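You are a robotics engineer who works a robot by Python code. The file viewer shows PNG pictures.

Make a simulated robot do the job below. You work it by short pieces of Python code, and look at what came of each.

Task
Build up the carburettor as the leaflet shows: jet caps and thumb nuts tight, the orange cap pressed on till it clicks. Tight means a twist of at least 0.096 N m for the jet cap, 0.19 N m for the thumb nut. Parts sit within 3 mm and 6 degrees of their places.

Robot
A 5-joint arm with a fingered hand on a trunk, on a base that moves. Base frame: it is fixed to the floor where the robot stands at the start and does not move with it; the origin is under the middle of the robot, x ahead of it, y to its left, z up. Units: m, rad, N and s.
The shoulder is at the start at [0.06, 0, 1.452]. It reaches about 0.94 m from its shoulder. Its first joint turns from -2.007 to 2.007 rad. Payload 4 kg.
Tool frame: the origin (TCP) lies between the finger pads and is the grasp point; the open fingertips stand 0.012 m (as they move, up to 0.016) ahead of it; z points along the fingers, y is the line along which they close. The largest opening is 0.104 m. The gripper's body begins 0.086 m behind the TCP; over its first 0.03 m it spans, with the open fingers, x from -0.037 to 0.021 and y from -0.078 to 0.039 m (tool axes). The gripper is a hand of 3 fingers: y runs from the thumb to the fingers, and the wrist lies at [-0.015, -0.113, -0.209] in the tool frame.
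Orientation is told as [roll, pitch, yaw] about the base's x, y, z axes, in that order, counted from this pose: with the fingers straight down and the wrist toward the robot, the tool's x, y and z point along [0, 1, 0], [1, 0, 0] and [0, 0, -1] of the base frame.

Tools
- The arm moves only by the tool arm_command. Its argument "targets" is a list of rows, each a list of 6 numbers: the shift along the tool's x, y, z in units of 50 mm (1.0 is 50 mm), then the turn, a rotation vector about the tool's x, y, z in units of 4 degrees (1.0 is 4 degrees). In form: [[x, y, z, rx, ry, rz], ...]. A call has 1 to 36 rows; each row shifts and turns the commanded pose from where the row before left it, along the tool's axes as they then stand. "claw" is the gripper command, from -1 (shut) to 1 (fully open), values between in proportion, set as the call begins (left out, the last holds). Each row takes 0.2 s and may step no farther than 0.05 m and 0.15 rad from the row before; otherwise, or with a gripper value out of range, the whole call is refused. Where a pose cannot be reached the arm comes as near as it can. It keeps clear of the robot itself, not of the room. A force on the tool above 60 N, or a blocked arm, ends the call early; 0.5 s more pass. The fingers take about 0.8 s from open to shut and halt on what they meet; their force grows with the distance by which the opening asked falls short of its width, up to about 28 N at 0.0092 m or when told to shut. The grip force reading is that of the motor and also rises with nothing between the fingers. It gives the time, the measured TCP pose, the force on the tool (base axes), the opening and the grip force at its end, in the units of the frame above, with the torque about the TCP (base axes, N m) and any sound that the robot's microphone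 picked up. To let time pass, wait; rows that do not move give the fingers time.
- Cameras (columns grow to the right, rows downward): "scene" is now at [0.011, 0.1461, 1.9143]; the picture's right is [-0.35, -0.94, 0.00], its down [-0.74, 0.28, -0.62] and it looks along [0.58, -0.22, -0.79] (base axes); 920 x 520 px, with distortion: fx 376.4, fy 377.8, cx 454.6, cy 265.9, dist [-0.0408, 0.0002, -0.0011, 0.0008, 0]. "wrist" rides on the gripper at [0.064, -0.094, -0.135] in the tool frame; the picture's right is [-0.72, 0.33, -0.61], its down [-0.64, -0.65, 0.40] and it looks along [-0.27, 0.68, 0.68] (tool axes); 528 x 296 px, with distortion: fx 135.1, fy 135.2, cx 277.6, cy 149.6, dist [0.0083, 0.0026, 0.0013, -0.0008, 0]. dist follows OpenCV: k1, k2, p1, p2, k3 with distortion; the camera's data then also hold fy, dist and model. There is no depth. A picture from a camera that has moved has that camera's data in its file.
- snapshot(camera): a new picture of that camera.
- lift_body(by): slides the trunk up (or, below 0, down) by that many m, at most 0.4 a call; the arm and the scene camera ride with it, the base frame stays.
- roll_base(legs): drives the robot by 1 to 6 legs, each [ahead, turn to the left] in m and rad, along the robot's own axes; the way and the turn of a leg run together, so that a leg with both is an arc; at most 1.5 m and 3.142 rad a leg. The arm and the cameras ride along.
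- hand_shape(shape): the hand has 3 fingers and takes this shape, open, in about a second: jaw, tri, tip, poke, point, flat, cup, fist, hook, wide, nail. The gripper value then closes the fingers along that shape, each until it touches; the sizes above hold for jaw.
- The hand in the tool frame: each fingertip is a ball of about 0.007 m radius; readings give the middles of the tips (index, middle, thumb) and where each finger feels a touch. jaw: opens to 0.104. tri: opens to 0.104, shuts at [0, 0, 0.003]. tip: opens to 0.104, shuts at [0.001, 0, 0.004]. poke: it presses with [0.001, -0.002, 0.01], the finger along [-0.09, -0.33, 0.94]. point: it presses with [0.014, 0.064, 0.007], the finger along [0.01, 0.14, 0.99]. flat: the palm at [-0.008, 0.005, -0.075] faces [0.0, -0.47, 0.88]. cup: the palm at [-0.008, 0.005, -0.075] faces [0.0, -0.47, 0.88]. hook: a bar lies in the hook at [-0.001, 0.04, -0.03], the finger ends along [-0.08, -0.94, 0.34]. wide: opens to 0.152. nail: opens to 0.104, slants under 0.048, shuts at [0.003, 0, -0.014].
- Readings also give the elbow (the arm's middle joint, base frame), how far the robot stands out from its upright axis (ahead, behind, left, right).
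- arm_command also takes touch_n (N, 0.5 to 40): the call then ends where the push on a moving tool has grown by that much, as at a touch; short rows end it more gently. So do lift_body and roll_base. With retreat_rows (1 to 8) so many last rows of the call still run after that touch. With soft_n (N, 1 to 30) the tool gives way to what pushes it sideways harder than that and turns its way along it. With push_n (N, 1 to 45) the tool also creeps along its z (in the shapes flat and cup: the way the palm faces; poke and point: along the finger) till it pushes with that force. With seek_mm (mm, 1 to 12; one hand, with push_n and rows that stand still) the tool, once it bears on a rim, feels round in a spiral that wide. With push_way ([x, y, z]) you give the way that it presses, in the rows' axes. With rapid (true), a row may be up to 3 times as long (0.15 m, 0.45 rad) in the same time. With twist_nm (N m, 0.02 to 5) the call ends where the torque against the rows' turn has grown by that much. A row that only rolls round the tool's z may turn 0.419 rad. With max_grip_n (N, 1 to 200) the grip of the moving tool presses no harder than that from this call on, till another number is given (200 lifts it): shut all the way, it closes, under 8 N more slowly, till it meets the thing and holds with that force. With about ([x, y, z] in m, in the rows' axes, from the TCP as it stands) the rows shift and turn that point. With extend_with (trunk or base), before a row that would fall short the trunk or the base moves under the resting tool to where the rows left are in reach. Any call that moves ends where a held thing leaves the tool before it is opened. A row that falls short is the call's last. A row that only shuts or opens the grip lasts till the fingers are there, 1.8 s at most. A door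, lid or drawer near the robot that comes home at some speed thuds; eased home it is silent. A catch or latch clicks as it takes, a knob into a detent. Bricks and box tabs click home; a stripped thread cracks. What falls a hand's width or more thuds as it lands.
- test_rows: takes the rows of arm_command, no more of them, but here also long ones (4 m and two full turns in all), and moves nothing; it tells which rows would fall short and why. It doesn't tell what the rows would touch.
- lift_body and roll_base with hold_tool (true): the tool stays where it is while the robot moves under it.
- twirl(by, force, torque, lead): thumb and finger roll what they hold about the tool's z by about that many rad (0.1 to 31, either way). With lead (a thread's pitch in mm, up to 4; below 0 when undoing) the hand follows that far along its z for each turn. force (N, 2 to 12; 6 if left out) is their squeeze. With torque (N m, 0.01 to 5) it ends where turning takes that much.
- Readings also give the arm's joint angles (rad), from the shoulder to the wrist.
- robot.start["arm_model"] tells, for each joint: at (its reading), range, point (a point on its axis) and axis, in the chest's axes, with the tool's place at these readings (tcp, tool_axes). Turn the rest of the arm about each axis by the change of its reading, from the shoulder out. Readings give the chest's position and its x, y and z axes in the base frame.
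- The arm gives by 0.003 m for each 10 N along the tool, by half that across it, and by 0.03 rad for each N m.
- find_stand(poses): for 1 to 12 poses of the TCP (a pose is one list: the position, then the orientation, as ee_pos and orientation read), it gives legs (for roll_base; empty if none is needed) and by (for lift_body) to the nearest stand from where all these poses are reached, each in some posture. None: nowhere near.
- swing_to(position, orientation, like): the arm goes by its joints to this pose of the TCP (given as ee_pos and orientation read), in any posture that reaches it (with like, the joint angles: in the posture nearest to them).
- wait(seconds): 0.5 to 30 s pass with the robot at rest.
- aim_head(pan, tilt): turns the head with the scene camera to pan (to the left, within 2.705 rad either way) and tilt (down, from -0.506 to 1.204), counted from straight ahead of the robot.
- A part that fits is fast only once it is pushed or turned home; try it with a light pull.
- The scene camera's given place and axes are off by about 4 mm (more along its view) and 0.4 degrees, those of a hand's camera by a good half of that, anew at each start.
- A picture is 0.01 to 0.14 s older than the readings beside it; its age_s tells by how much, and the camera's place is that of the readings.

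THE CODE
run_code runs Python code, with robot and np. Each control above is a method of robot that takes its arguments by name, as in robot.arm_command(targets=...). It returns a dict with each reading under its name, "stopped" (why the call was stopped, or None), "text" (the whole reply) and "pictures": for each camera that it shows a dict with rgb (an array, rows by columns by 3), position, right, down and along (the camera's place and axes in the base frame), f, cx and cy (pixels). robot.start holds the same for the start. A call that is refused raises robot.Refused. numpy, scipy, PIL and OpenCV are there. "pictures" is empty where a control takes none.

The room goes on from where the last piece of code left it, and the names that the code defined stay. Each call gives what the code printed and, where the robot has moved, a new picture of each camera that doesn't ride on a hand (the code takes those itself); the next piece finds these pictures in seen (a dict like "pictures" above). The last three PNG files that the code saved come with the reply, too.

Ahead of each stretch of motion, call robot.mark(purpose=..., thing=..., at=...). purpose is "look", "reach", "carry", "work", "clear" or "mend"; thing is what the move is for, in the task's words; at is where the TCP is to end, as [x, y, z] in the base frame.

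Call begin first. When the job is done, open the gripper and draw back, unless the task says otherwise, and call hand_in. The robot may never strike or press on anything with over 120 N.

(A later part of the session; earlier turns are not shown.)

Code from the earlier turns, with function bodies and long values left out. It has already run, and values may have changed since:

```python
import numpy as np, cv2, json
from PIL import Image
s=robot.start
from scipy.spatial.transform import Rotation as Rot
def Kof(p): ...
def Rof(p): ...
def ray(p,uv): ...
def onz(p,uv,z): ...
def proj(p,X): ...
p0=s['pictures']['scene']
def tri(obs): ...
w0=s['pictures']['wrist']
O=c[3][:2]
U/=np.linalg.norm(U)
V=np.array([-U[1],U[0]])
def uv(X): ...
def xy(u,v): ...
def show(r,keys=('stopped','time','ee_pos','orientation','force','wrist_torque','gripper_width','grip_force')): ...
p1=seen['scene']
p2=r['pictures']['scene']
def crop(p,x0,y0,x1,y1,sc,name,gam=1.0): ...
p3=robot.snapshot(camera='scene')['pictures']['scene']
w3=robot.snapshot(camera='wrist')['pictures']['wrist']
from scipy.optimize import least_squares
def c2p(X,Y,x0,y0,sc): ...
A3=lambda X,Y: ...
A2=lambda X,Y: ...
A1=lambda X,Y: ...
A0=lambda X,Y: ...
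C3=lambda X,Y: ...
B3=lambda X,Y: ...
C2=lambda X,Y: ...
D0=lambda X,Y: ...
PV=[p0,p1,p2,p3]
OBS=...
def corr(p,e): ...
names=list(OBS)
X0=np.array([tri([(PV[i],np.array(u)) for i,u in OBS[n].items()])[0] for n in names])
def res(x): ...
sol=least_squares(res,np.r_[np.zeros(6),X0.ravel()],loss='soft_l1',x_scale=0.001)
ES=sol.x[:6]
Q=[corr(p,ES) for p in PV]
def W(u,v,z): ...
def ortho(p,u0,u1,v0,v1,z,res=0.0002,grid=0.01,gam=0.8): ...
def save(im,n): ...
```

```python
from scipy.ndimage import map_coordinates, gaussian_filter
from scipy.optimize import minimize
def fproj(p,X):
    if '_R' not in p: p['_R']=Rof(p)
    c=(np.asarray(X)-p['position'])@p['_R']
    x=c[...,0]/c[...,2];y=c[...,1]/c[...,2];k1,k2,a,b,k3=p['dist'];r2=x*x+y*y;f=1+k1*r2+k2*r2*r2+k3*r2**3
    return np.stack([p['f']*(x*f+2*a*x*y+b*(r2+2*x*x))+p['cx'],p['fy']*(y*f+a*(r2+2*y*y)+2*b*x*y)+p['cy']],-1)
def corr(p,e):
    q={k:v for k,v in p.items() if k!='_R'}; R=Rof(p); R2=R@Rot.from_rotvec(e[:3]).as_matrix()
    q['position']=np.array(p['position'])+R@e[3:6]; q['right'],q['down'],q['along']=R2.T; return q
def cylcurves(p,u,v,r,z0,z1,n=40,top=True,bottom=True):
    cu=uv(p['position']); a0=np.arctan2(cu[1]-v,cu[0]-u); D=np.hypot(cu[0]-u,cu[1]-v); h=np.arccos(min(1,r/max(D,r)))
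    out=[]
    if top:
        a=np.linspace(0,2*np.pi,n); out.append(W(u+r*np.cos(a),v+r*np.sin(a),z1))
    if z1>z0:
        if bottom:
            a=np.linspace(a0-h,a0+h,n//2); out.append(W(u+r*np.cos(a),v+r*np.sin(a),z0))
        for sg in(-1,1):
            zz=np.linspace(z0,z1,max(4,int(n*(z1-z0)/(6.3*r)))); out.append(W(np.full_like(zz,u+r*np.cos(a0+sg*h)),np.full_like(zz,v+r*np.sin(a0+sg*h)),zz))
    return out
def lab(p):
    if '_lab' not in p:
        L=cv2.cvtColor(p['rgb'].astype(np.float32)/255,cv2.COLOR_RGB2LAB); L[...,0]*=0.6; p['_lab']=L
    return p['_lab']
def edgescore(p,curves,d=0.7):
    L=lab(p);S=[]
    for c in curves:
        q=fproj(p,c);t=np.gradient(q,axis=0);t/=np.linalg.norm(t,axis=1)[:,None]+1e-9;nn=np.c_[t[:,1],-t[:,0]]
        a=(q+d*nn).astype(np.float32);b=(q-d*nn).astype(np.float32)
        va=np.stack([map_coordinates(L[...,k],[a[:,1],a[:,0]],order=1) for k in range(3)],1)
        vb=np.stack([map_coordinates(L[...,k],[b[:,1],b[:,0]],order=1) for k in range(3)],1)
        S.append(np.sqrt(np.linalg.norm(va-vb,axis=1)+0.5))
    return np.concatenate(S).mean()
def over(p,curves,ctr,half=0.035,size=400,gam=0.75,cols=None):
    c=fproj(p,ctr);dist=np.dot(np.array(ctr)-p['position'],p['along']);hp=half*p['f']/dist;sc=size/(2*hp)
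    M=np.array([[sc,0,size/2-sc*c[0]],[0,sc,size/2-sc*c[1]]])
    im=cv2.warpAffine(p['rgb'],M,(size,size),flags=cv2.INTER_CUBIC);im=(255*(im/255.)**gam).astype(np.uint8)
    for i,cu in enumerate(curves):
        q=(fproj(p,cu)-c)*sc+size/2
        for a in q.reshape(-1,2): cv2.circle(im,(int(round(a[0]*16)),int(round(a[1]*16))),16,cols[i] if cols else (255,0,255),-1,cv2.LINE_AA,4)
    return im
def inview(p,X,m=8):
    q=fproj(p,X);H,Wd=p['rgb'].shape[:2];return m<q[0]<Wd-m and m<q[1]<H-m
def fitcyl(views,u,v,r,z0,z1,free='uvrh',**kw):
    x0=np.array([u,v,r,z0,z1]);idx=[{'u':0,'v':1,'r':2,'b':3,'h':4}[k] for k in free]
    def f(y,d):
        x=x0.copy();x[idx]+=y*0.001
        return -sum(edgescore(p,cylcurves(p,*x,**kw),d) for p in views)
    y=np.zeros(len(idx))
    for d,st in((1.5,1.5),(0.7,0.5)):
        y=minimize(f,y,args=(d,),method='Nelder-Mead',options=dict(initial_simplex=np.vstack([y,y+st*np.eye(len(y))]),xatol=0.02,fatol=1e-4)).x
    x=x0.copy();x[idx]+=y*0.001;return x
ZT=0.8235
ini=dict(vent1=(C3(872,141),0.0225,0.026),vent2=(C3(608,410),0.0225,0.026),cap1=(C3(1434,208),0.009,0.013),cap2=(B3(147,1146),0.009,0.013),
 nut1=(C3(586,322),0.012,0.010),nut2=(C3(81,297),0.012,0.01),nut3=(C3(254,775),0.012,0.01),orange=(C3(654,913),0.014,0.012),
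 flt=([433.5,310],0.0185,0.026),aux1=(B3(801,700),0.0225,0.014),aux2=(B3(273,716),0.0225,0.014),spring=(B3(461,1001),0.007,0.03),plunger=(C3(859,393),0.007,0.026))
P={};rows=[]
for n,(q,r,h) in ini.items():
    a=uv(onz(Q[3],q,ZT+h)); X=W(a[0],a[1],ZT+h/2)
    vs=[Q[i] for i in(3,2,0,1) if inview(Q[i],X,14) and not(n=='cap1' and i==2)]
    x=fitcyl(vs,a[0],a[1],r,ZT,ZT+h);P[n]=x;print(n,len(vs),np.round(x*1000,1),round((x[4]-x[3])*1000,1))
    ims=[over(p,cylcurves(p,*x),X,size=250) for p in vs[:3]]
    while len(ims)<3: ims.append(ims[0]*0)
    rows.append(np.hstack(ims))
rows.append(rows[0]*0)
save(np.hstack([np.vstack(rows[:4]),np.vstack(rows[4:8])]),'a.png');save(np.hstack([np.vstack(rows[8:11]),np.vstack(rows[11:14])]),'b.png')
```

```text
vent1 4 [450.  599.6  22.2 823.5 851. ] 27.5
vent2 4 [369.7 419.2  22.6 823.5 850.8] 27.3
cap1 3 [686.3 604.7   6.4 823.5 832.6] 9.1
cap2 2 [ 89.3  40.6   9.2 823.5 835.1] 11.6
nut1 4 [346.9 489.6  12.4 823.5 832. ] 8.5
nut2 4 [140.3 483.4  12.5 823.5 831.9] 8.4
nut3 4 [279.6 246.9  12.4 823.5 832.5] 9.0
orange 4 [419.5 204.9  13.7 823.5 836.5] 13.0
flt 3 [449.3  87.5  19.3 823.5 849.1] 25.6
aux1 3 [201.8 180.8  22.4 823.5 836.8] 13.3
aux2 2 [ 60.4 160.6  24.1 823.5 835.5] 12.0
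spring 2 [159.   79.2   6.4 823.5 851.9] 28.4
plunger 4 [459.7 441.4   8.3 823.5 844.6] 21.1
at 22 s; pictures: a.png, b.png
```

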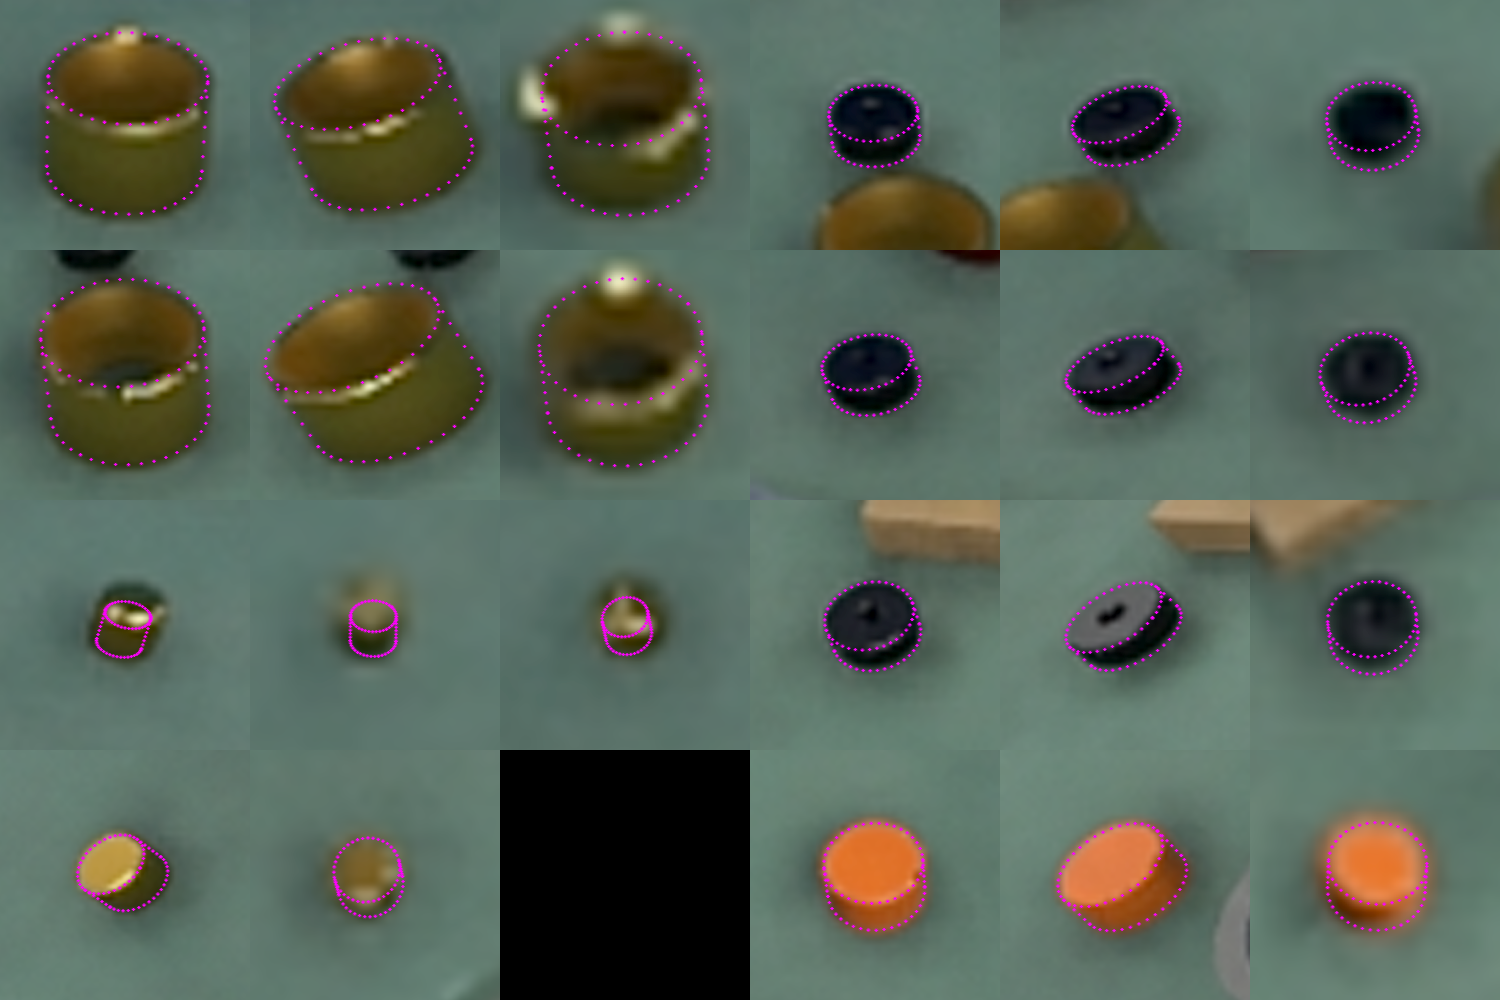

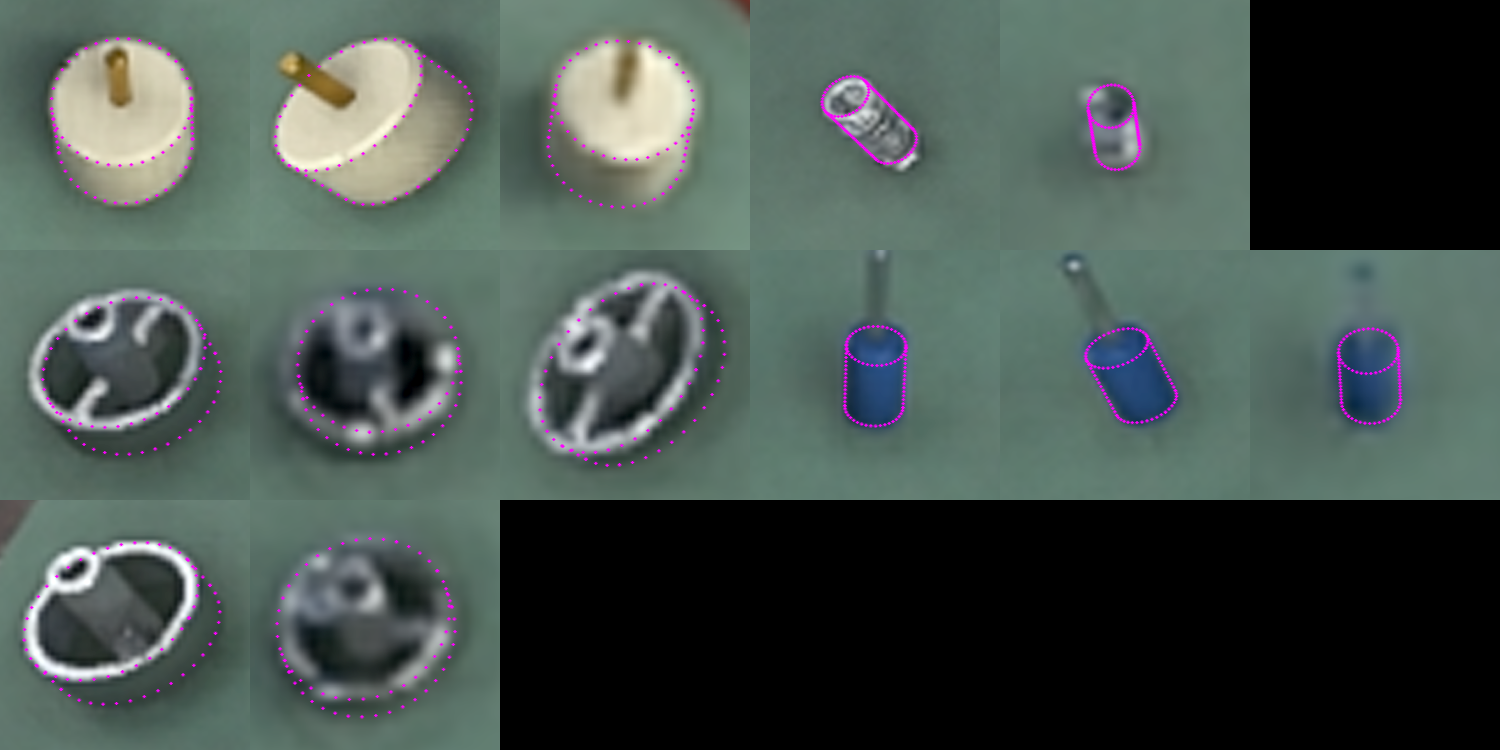

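```python
for z in (1.35,1.25,1.1):
    print(z,onz(p0,[[388,490],[400,458],[440,430],[480,414],[540,402],[622,465],[652,515]],z)[:,:2].round(3).tolist())
ch=np.array([0.1742,-0.4681]);hd=-1.224
def rel(X): 
    d=X[...,:2]-ch; return np.stack([d@[np.cos(hd),np.sin(hd)],d@[-np.sin(hd),np.cos(hd)]],-1)
for z in (0.1,0.2,0.3): print(z,rel(onz(p3,[[402,518],[447,493],[506,495],[540,518]],z)).round(3).tolist())
AM=s['arm_model']
def FK(q):
    T=np.eye(4)
    for qi,a,pt,ax in zip(q,AM['at'],AM['point'],AM['axis']):
        ax=np.array(ax)
        if not ax.any(): continue
        R=Rot.from_rotvec(ax/np.linalg.norm(ax)*(qi-a)).as_matrix();M=np.eye(4);M[:3,:3]=R;M[:3,3]=np.array(pt)-R@pt;T=T@M
    T0=np.eye(4);T0[:3,:3]=np.array(AM['tool_axes']).T;T0[:3,3]=AM['tcp'];return T@T0
R0=np.array([[0,1,0],[1,0,0],[0,0,-1.]]).T
def Rori(o): return Rot.from_euler('xyz',o).as_matrix()@R0
print(Rori(s['orientation']),FK(s['joint angles']))
# wrist camera mount from two views
for w,rr in((w0,s),(w3,r)):
    Rt=Rori(rr['orientation']);print(Rt.T@(w['position']-rr['ee_pos']),(Rt.T@Rof(w)).T)
crop(w0,0,150,528,296,3,'a.png',0.6)
crop(p0,370,380,720,520,4,'b.png',0.6)
```

```text
1.35 [[0.105, 0.204], [0.137, 0.179], [0.153, 0.115], [0.154, 0.053], [0.138, -0.038], [0.021, -0.102], [-0.044, -0.103]]
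1.25 [[0.122, 0.215], [0.16, 0.185], [0.178, 0.11], [0.179, 0.036], [0.161, -0.07], [0.022, -0.146], [-0.053, -0.148]]
1.1 [[0.147, 0.23], [0.193, 0.193], [0.216, 0.101], [0.217, 0.011], [0.194, -0.119], [0.025, -0.212], [-0.068, -0.214]]
0.1 [[-0.205, 0.204], [-0.086, 0.271], [0.078, 0.273], [0.169, 0.222]]
0.2 [[-0.193, 0.208], [-0.084, 0.268], [0.066, 0.271], [0.15, 0.224]]
0.3 [[-0.181, 0.211], [-0.082, 0.266], [0.055, 0.268], [0.131, 0.225]]
[[ 0.9313  0.3642  0.0024]
 [ 0.3642 -0.9313  0.002 ]
 [ 0.003  -0.001  -1.    ]] [[ 0.9311  0.3647  0.0038  0.1758]
 [ 0.3647 -0.9311  0.0017 -0.2495]
 [ 0.0041 -0.0002 -1.     -0.4329]
 [ 0.      0.      0.      1.    ]]
[ 0.0635 -0.0961 -0.1362] [[-0.7196  0.3248 -0.6137]
 [-0.6404 -0.6521  0.4058]
 [-0.2685  0.685   0.6773]]
Traceback (most recent call last):
  File "code15", line 21, in <module>
    Rt=Rori(rr['orientation']);print(Rt.T@(w['position']-rr['ee_pos']),(Rt.T@Rof(w)).T)
            ~~^^^^^^^^^^^^^^^
TypeError: 'float' object is not subscriptable
at 22 s; pictures: none, as the robot has not moved
```

```python
rw=robot.snapshot(camera='wrist'); print(rw.keys()); print(rw['text'])
r=robot.test_rows(targets=[[0,0,-1,0,0,0]]); print(r)
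X,e=tri([(Q[3],np.array([754,79.5])),(Q[2],np.array([356.5,196.5]))]);print('leaflet TL',X,uv(X),e)
X,e=tri([(Q[3],np.array([669,312])),(Q[2],np.array([369.5,423]))]);print('leaflet BL',X,uv(X),e)
X,e=tri([(Q[3],np.array([646,211])),(Q[0],np.array([519,228]))]);print('foot BL',X,uv(X),e)
print(uv(onz(Q[3],[[115,338],[287,64],[560,397],[700,93]],ZT)))
```

```text
dict_keys(['stopped', 'text', 'taken', 'pictures'])
taken
{'stopped': None, 'text': 'would fall short: row 1 (row 1: joint 3 at its end (1 is at the shoulder); short by 0.042 m and 0.0 rad; the last pose is in reach with the trunk moved by 0.05 m; with extend_with the robot looks for a place from which the rows are in reach)\nfingertips at the last pose, as now bent (base frame): [[-0.04, -0.761, 0.466], [-0.052, -0.749, 0.465], [0.044, -0.679, 0.467]]', 'would fall short': 'row 1 (row 1: joint 3 at its end (1 is at the shoulder); short by 0.042 m and 0.0 rad; the last pose is in reach with the trunk moved by 0.05 m; with extend_with the robot looks for a place from which the rows are in reach)', 'fingertips at the last pose, as now bent (base frame)': [[-0.04, -0.761, 0.466], [-0.052, -0.749, 0.465], [0.044, -0.679, 0.467]], 'pictures': {}}
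leaflet TL [ 0.8606 -0.4743  1.0856] [0.7792 0.2817] [array([ 0. , -0.1]), array([0., 0.])]
leaflet BL [ 0.7153 -0.5164  0.8289] [0.779  0.1304] [array([0. , 0.2]), array([-0. , -0.2])]
foot BL [ 0.8902 -0.4596  0.8325] [0.7734 0.3143] [array([-0.3,  0.3]), array([ 0.1, -0.2])]
[[ 0.0112  0.0009]
 [ 0.008   0.6925]
 [ 0.6218 -0.0025]
 [ 0.9629  0.6961]]
at 22 s; pictures: scene
```

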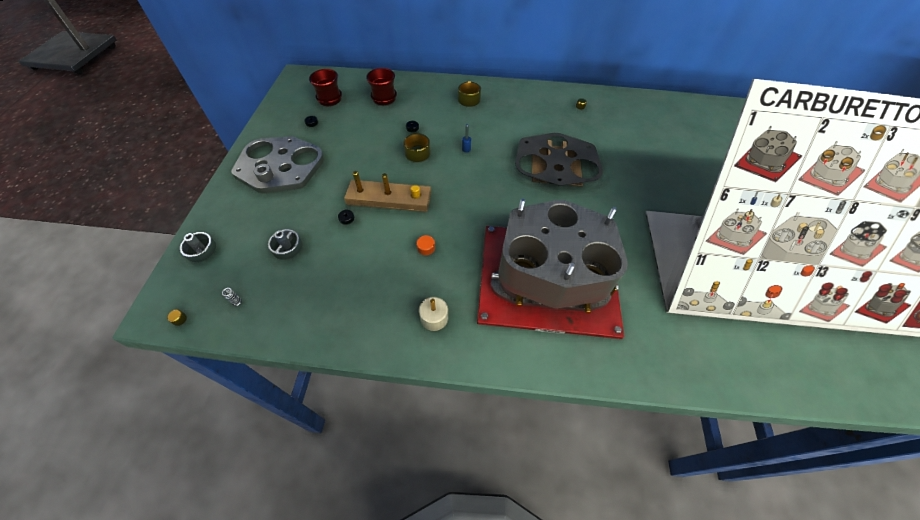

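```python
LOG=[]; L=None
def upd(r,wr=True):
    global L
    L=r
    if wr:
        w=r['pictures'].get('wrist') or robot.snapshot(camera='wrist')['pictures']['wrist']
        r['w']=w
        LOG.append((np.array(r['ee_pos']),np.array(r['orientation']),np.array(w['position']),Rof(w),r['joint angles']))
    return r
def B(X): X=np.asarray(X); return np.r_[uv(X),X[2]]
def Wv(a): return W(a[0],a[1],a[2])
def vecB(f): return np.array([np.dot(f[:2],U),np.dot(f[:2],V),f[2]])
NRM=float(np.arctan2(V[1],V[0]))
def heading(): a=np.array(L['chest axes'])[0]; return float(np.arctan2(a[1],a[0]))
def shoulder(): return np.array(L['chest position'])+0.06*np.array(L['chest axes'])[0]
LAT=0.0153
def azim(X,sh=None):
    d=np.array(X)[:2]-(shoulder() if sh is None else sh)[:2]; return np.arctan2(d[1],d[0])-np.arcsin(LAT/np.linalg.norm(d))
def Rv(X,sh=None): return Rot.from_euler('z',azim(X,sh)).as_matrix()@R0
def st(r=None):
    r=r or L
    ex={k:v for k,v in r.items() if k not in STD}
    print(f"t={r['time']} tcp={np.round(B(r['ee_pos'])*1000,1)} ori={r['orientation']} F={np.round(vecB(r['force']),1)} T={r['wrist_torque']} w={r['gripper_width']} g={r['grip_force']} stop={r['stopped']}",ex or '')
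STD=set(s.keys())|{'w','pictures','text'}
robot.mark(purpose='reach',thing='brass venturi ring',at=Wv([0.45,0.6,0.845]).tolist())
r=upd(robot.lift_body(by=0.27)); st()
sh=shoulder();hd=heading()
X=np.array([sh[0]+0.39*np.cos(hd+0.15),sh[1]+0.39*np.sin(hd+0.15),1.02])
r=upd(robot.swing_to(position=X.tolist(),orientation=[0,0,float(azim(X))])); st(); print(r['joint angles'])
c=np.array(L['chest position']); print(B(c))
# back up so that the base centre lies on the work line
HB=NRM-np.arctan(0.08); lineP=xy(0.5708,-0.31); dB=np.array([np.cos(HB),np.sin(HB)]); dh=np.array([np.cos(hd),np.sin(hd)])
ab=np.linalg.solve(np.c_[dh,dB],lineP-c[:2]); print(ab)
r=upd(robot.roll_base(legs=[[float(ab[0]),0],[0,float(HB-hd)],[float(ab[1]),0]])); st()
r=upd(robot.aim_head(pan=-0.1,tilt=1.05)); print(B(L['chest position']),heading()-NRM,B(shoulder()))
save(cv2.resize(L['w']['rgb'],None,fx=2,fy=2,interpolation=cv2.INTER_CUBIC),'w.png')
```

```text
t=25.9 tcp=[ 772.9 -612.7  688.5] ori=[0.004, -0.001, -2.423] F=[-0.1  0.4 -0.1] T=[0.02, 0.03, -0.01] w=0.104 g=0.0 stop=None 
t=28.9 tcp=[1022.  -288.6 1021.5] ori=[0.001, -0.003, -1.116] F=[-0.   1.7  0.1] T=[0.02, 0.02, -0.01] w=0.1035 g=0.1 stop=None 
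[-0.11, -0.086, 0.0, 2.487, 0.0, 0.091, 0.003]
[ 0.5813 -0.3757  1.1245]
[-0.0159  0.0669]
t=34.0 tcp=[ 546.   138.2 1019.7] ori=[-0.001, -0.001, 0.321] F=[-0.8  0.3  0.4] T=[0.0, 0.03, -0.02] w=0.1035 g=0.1 stop=None 
[ 0.571  -0.3102  1.1246] -0.07510972751805153 [ 0.5755 -0.2503  1.1246]
at 36 s; pictures: scene, w.png
```

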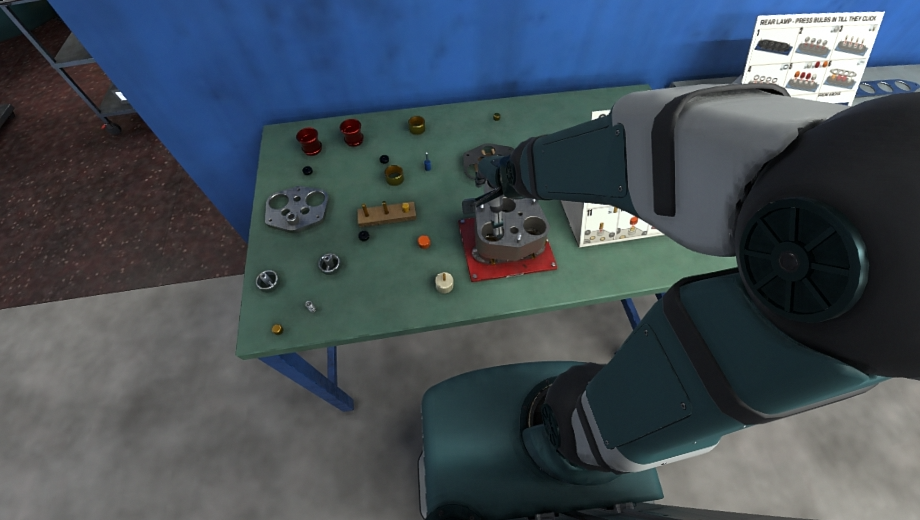

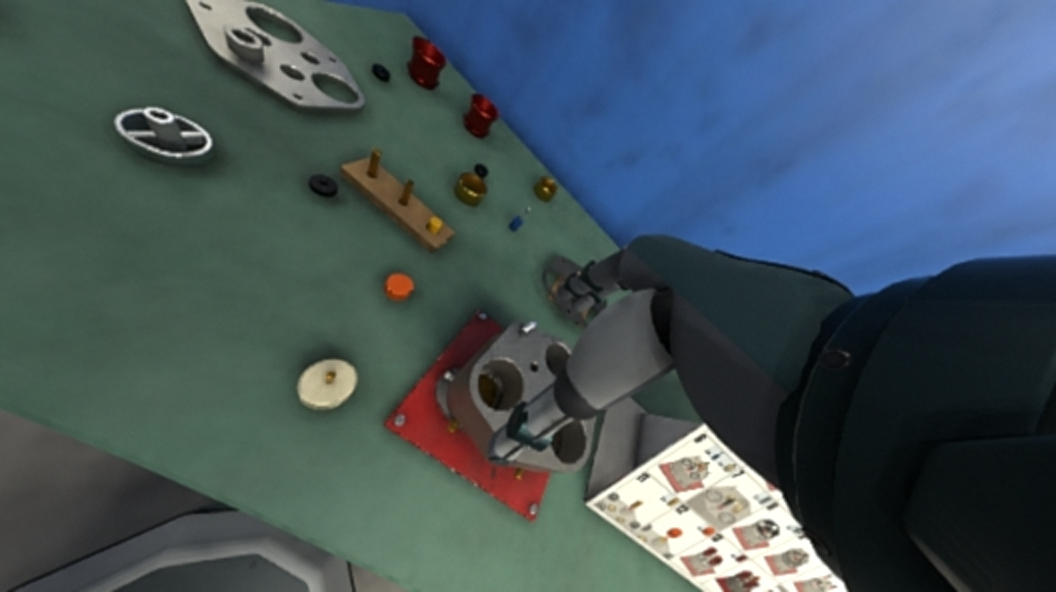

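```python
p4=seen['scene'];w4=L['w'];L4=L
q4=corr(p4,ES)
for z in (1.0,0.9,0.8): print(z,uv(onz(q4,[[425,397],[470,373],[530,362],[585,362]],z)).round(3).tolist())
crop(p4,450,140,570,290,9,'a.png',0.7)
crop(w4,135,120,310,270,8,'b.png',0.7)
for a,o,wp,wR,q in LOG:
    Rt=Rori(o);print(Rt.T@(wp-a),Rot.from_matrix(Rt.T@wR).as_rotvec())
```

```text
1.0 [[0.383, -0.177], [0.454, -0.153], [0.548, -0.153], [0.632, -0.167]]
0.9 [[0.379, -0.157], [0.463, -0.13], [0.573, -0.129], [0.671, -0.146]]
0.8 [[0.375, -0.138], [0.471, -0.107], [0.598, -0.106], [0.711, -0.125]]
[ 0.0638 -0.0942 -0.1344] [-0.6786  0.8349  2.344 ]
[ 0.0637 -0.0939 -0.1354] [-0.6777  0.84    2.3451]
[ 0.0639 -0.0943 -0.1356] [-0.6794  0.8391  2.3451]
[ 0.0637 -0.0941 -0.1358] [-0.6771  0.8359  2.3442]
at 36 s; pictures: a.png, b.png
```

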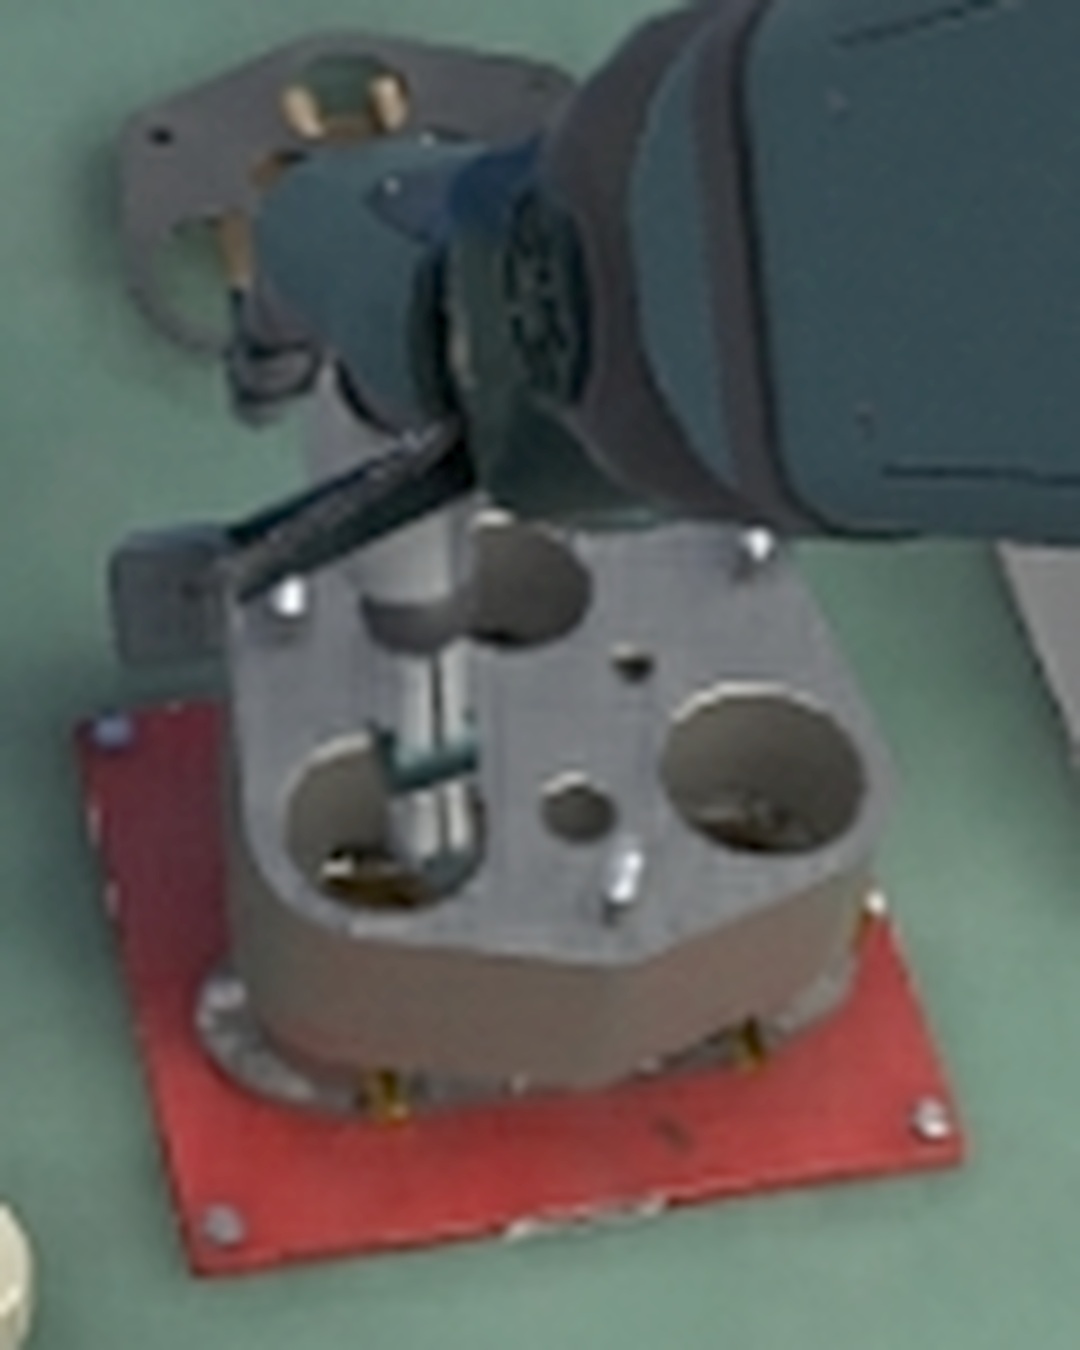

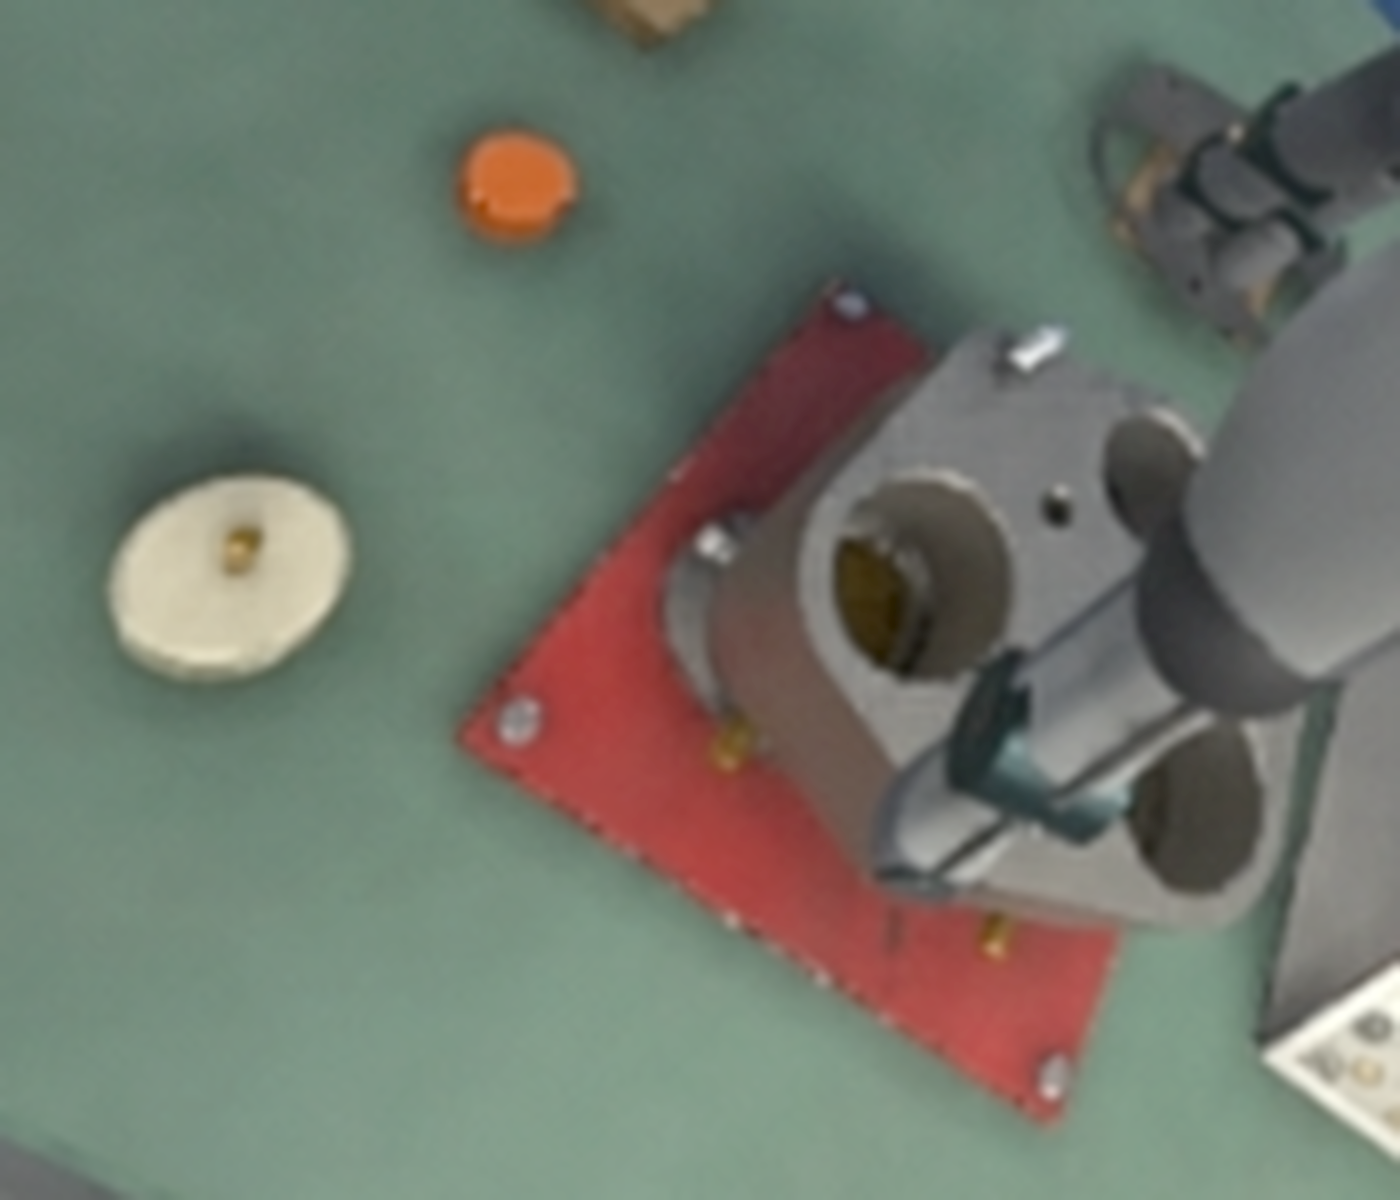

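```python
A4=lambda X,Y:c2p(X,Y,450,140,9); W4=lambda X,Y:c2p(X,Y,135,120,8)
PV=[p0,p1,p2,p3,p4,w4]; ISW=[0,0,0,0,0,1]
def add(i,**kw):
    for n,u in kw.items(): OBS.setdefault(n,{})[i]=u
add(4,boltFL=A4(224,1223),boltFR=A4(930,1117),boltBL=A4(113,729),jetR=A4(632,661),pump=A4(577,806),gaskL=A4(162,134))
add(5,boltFL=W4(518,720),boltFR=W4(1053,1075),boltBL=W4(849,302),jetL=W4(1058,507),orange=W4(520,180))
crop(w4,50,0,290,135,6,'a.png',0.7)
crop(p4,250,110,450,340,6,'b.png',0.7)
```

```text
at 36 s; pictures: a.png, b.png
```

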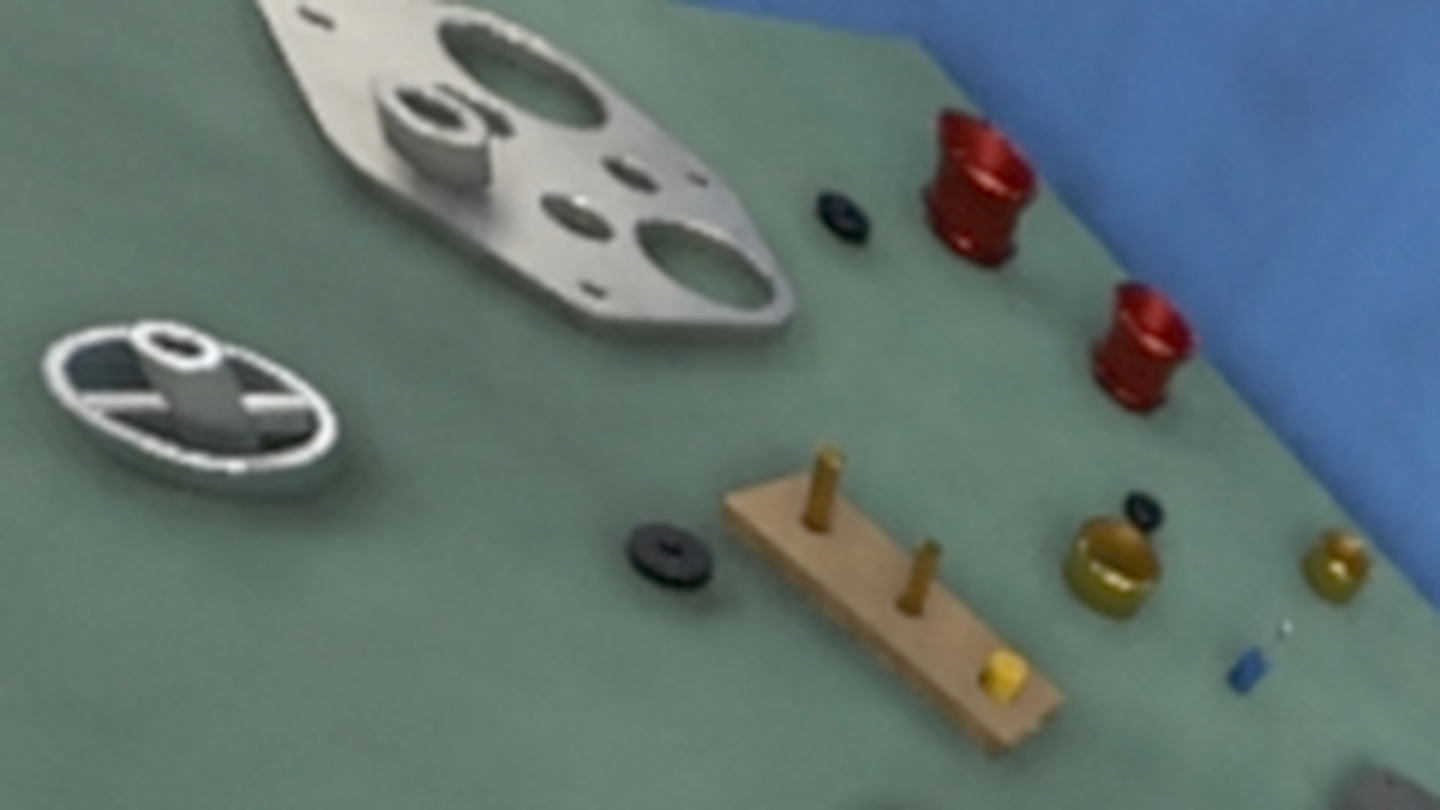

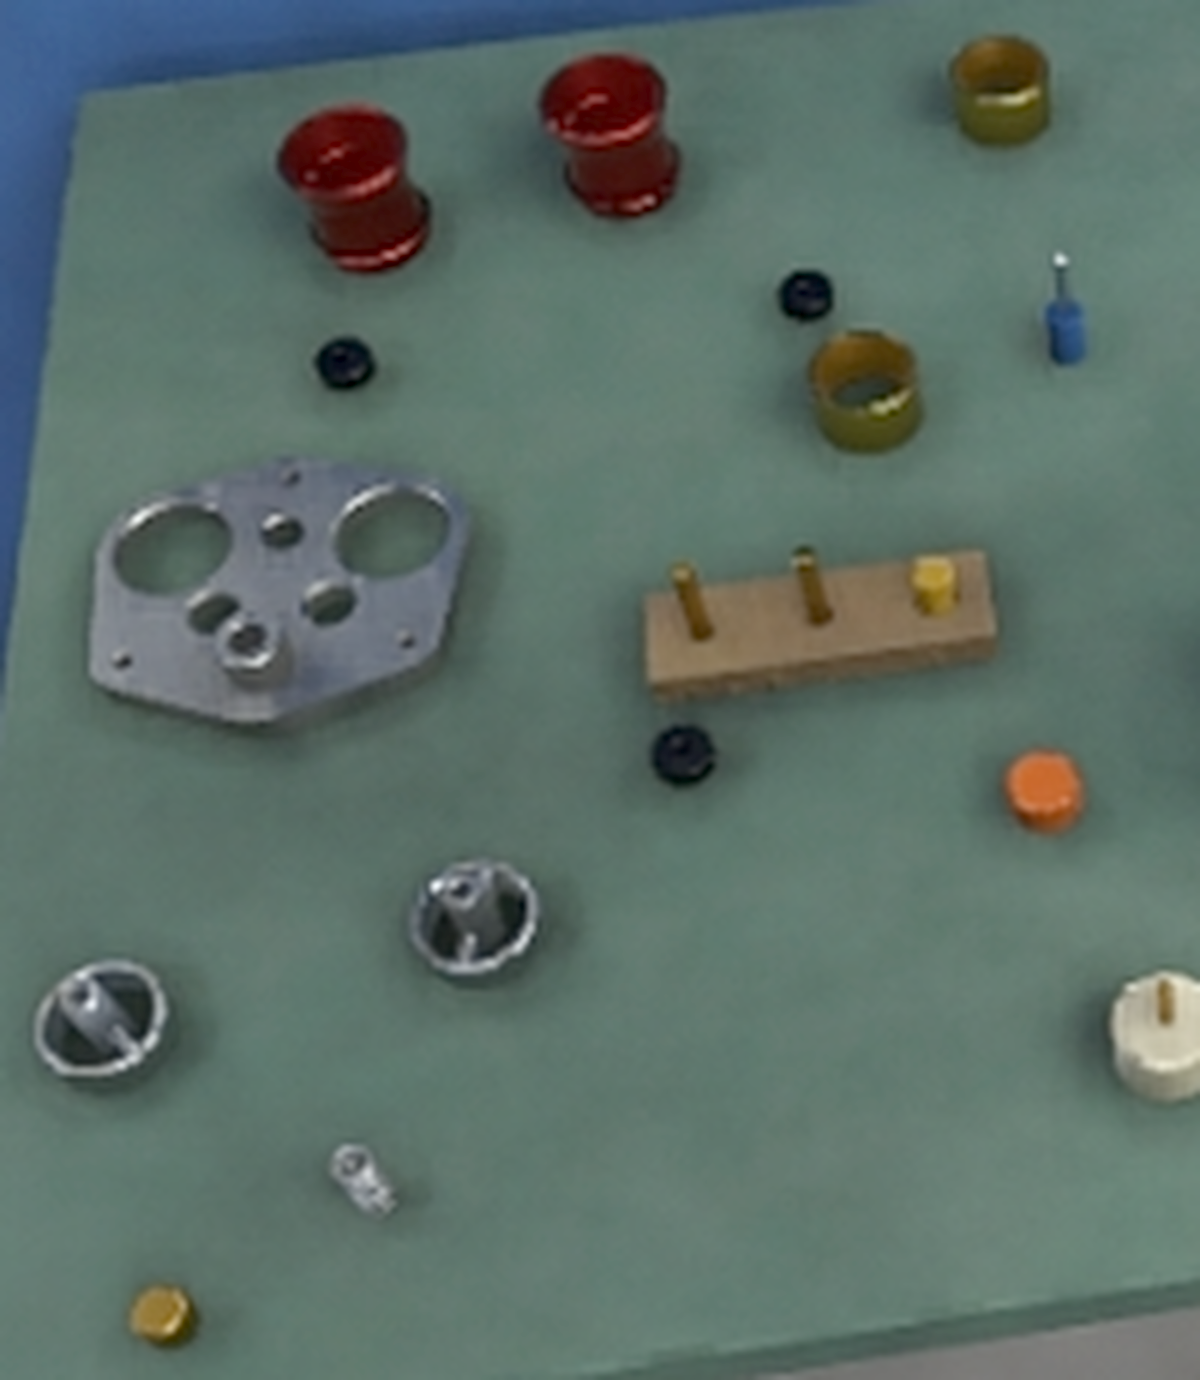

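```python
E4=lambda X,Y:c2p(X,Y,50,0,6); F4=lambda X,Y:c2p(X,Y,250,110,6)
add(5,covF=E4(698,178),covR=E4(594,289),covL=E4(317,16),nut3=E4(670,546),tube1=E4(829,453),plungtop=E4(1285,628),aux1top=E4(175,344),boss=E4(428,107),covP=E4(631,172),covJ=E4(577,215),flttop=W4(236,553))
add(4,covF=F4(290,474),covR=F4(406,637),covL=F4(121,658),tube1=F4(682,571),tube2=F4(803,556),plungtop=F4(1061,260),orange=F4(1044,783),aux1top=F4(461,888),aux2top=F4(78,993),boss=F4(247,638),covP=F4(281,529),covJ=F4(329,602),cap2=F4(159,1311),springtop=F4(351,1164))
add(3,covL=B3(529,266),aux1top=B3(774,655),aux2top=B3(231,671),boss=B3(669,264),covP=B3(796,154),covJ=B3(809,251),cap2=B3(147,1146),springtop=B3(461,1001))
add(2,boss=C2(40,459),covP=C2(191,375),covJ=C2(166,440),flttop=C2(369,981))
add(0,aux1top=D0(501,786),aux2top=D0(360,902),covL=D0(256,762))
def bundle(show=True,extra=None):
    global ES,EW,Q,PT
    names=[n for n in OBS if len(OBS[n])>1]
    X0=np.array([tri([(PV[i],np.array(u)) for i,u in OBS[n].items()])[0] for n in names])
    def res(x):
        X=x[12:].reshape(-1,3); Q=[corr(p,x[6:12] if w else x[:6]) for p,w in zip(PV,ISW)]; r=[]
        for n,Xn in zip(names,X):
            for i,u in OBS[n].items(): r+=list((fproj(Q[i],Xn)-u)/0.2)
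        if extra: r+=list(extra(x[:6],x[6:12],dict(zip(names,X))))
        return np.r_[r,x[:3]/0.005,x[3:5]/0.003,x[5]/0.005,x[6:9]/0.003,x[9:11]/0.0016,x[11]/0.003]
    sol=least_squares(res,np.r_[np.zeros(12),X0.ravel()],loss='soft_l1',x_scale=0.001)
    ES=sol.x[:6];EW=sol.x[6:12];sd=np.sqrt(np.diag(np.linalg.inv(sol.jac.T@sol.jac)))
    print('ES',ES,sd[:6]);print('EW',EW,sd[6:12],np.std(sol.fun),'pt sd',sd[12:15])
    Q=[corr(p,EW if w else ES) for p,w in zip(PV,ISW)];PT={n:B(X) for n,X in zip(names,sol.x[12:].reshape(-1,3))}
    if show:
        for n in names: print(n,np.round(PT[n]*1000,1),{i:np.round(fproj(Q[i],Wv(PT[n]))-u,1).tolist() for i,u in OBS[n].items() if np.abs(fproj(Q[i],Wv(PT[n]))-u).max()>0.3})
bundle()
```

```text
ES [-0.0012  0.0015 -0.0061  0.0014 -0.0014  0.0096] [0.0004 0.0007 0.0005 0.001  0.0009 0.0011]
EW [ 0.0021 -0.0054  0.0011  0.0003  0.0026 -0.0006] [0.0018 0.0025 0.001  0.001  0.001  0.0013] 0.8629395949352852 pt sd [0.0008 0.0007 0.0014]
boltFL [520.1  96.7 830.4] {}
boltFR [702.   97.2 830.4] {}
boltBL [519.7 249.9 828.8] {0: [0.0, 0.4], 5: [0.4, 0.4]}
boltBR [701.9 248.7 830.3] {}
jetL [586.9 186.8 915.2] {}
jetR [634.8 187.  914.8] {}
pump [610.9 146.9 914.7] {4: [0.2, 0.4]}
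bowl [611.  215.6 914.8] {}
studL [553.  208.5 943.8] {}
studR [668.9 208.9 943.8] {}
studF [610.7 116.5 943.6] {}
gaskL [572.1 458.  836.5] {}
gaskF [630.8 367.  835.7] {}
orange [420.8 207.  832.3] {3: [0.1, 0.3]}
plungtop [460.4 443.7 873.1] {2: [-0.0, -0.5]}
tube1 [292.9 301.8 873.6] {}
tube2 [340.6 301.8 873.5] {4: [0.2, -0.4]}
nut3 [281.8 247.6 832.4] {}
covF [121.8 417.5 831.3] {}
covR [172.1 321.4 830.5] {2: [0.1, -0.4]}
covL [ 56.2 330.8 830.7] {}
aux1top [200.8 182.6 852.7] {}
boss [114.2 317.8 848.7] {}
covP [119.2 387.4 830.9] {}
covJ [139.7 345.7 830.7] {}
flttop [453.2  87.3 874.2] {5: [0.7, -0.3], 2: [-0.1, 1.1]}
aux2top [ 61.7 161.7 852.2] {}
cap2 [ 90.   41.8 831.4] {}
springtop [160.9  79.8 848. ] {}
at 36 s; pictures: none, as the robot has not moved
```

```python
def mount():
    ts=[];Rs=[];seen_=set()
    for a,o,wp,wR,q in LOG:
        k=tuple(a)+tuple(o)
        if k in seen_: continue
        seen_.add(k);Rt=Rori(o);Rs.append(Rt.T@wR);ts.append((wR,wp-a))
    Rm=Rot.from_matrix(np.array(Rs)).mean().as_matrix()
    tm=np.mean([(wR@Rm.T).T@d for wR,d in ts],0)
    return tm,Rm
def pose(r=None):
    r=r or L; tm,Rm=mount(); R=Rof(r['w'])@Rm.T; return np.array(r['w']['position'])-R@tm,R
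def mkrows(poses,start=None):
    p,R=start or pose(); rows=[]
    for p2,R2 in poses:
        rows.append(np.r_[R.T@(p2-p)/0.05,Rot.from_matrix(R.T@R2).as_rotvec()/np.radians(4)].tolist());p,R=p2,R2
    return rows
def smooth(pts,rad=0.04):
    pts=[np.array(p,float) for p in pts];out=[pts[0]]
    for a,b,c in zip(pts,pts[1:],pts[2:]):
        la,lc=np.linalg.norm(b-a),np.linalg.norm(c-b)
        if la<1e-6 or lc<1e-6: continue
        A=b+(a-b)/la*min(rad,la*0.5);C=b+(c-b)/lc*min(rad,lc*0.5)
        for t in np.linspace(0,1,12): out.append((1-t)**2*A+2*t*(1-t)*b+t*t*C)
    out.append(pts[-1]);return np.array(out)
def sample(path,step,first=None,last=None):
    d=np.r_[0,np.cumsum(np.linalg.norm(np.diff(path,axis=0),axis=1))];T=d[-1]
    first=first or step*0.4;last=last or step*0.3
    if T<1e-6: return path[-1:]
    ss=np.linspace(0,T,400);v=np.minimum(step,np.minimum(np.sqrt(first**2+step*0.7*ss),np.sqrt(last**2+step*0.5*(T-ss))))
    tt=np.r_[0,np.cumsum(np.diff(ss)/v[1:])];n=max(1,int(np.ceil(tt[-1]-1e-6)))
    si=np.interp(np.linspace(0,tt[-1],n+1)[1:],tt,ss)
    return np.stack([np.interp(si,d,path[:,k]) for k in range(3)],1)
def reach_ok(X,R=None,sh=None):
    sh=shoulder() if sh is None else sh;R=Rv(X,sh) if R is None else R
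    wr=X+R@[-0.0153,-0.113,-0.209];d=wr-sh;D=np.linalg.norm(d)
    if not 0.272<D<0.695: return f'dist {D:.3f}'
    a=np.arctan2(np.hypot(*d[:2]),d[2])-np.arccos((0.3415**2+D*D-0.3566**2)/(2*0.3415*D))
    if a<-0.19: return f'shoulder {a:.2f}'
    return None
def go(ptsB,step=0.045,rad=0.04,first=None,last=None,Rf=None,still=0,quiet=False,**kw):
    p,R=pose();Rf=Rf or Rv
    pts=sample(smooth([p]+[Wv(a) for a in ptsB],rad),step,first,last)
    for X in pts:
        e=reach_ok(X,Rf(X))
        if e: raise Exception(f'out of reach {B(X)} {e}')
    rows=mkrows([(X,Rf(X)) for X in pts])+[[0]*6]*still
    r=upd(robot.arm_command(targets=rows,**kw))
    if not quiet: st(); print('   rows',len(rows),'err mm',np.round((B(pose()[0])-ptsB[-1])*1000,1),'tips',r['fingertips'])
    return r
def clawfor(w): return float(np.clip(2*w/0.104-1,-1,1))
def tcp_for(ptB,off=(0,0,0),Rf=None):
    X=Wv(ptB);P_=X.copy();Rf=Rf or Rv
    for i in range(4): P_=X-Rf(P_)@np.array(off,float)
    return B(P_)
def wc(r=None): return corr((r or L)['w'],EW)
def sc(): 
    return corr(robot.snapshot(camera='scene')['pictures']['scene'],ES)
ZT=0.821;ZB=0.9148
for n,x in P.items():
    X=W(x[0],x[1],ZT+0.01);vs=[Q[i] for i in(3,2,4,1) if inview(Q[i],X,14) and not(n=='cap1' and i==2)]
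    if n in('aux1','aux2','cap1','spring'): continue
    P[n]=fitcyl(vs,x[0]+0.001,x[1]+0.0015,x[2],ZT,ZT+x[4]-x[3]);print(n,np.round(P[n]*1000,1))
robot.mark(purpose='reach',thing='brass venturi ring',at=Wv([P['vent2'][0],P['vent2'][1],0.844]).tolist())
g=tcp_for([P['vent2'][0],P['vent2'][1],0.844],(-0.002,0,0))
go([[g[0]+0.02,g[1]-0.04,0.96],[g[0],g[1],0.93],[g[0],g[1],0.885]],claw=clawfor(0.066))
w5=wc();x=P['vent2']
save(np.hstack([over(w5,cylcurves(w5,*x),W(x[0],x[1],0.835),0.05,700),over(sc(),cylcurves(Q[4],*x),W(x[0],x[1],0.85),0.07,700)]),'a.png')
print(np.round(fitcyl([w5],*x,free='uv')*1000,1))
```

```text
vent1 [450.8 600.3  22.3 821.  849.1]
vent2 [370.6 419.5  22.4 821.  849. ]
cap2 [ 90.7  41.5   9.3 821.  832.7]
nut1 [347.4 491.1  12.5 821.  829.5]
nut2 [140.7 484.6  12.5 821.  829.5]
nut3 [280.5 248.1  12.4 821.  830. ]
orange [420.7 206.2  13.8 821.  834. ]
flt [450.6  89.   19.3 821.  846.4]
plunger [460.5 442.8   8.3 821.  842.4]
t=38.8 tcp=[368.9 420.  883.5] ori=[-0.001, 0.0, 0.563] F=[-1.   0.1  0. ] T=[-0.02, -0.01, -0.02] w=0.0644 g=0.0 stop=None {"joints allow a turn about the tool's z of": [0.0, 0.0]}
   rows 11 err mm [-0.   0.  -1.2] tips [[0.0067, 0.0404, 0.0043], [-0.0106, 0.0395, 0.0049], [0.0, -0.0414, 0.0036]]
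[368.8 420.5  22.4 821.  849. ]
at 39 s; pictures: scene, a.png
```

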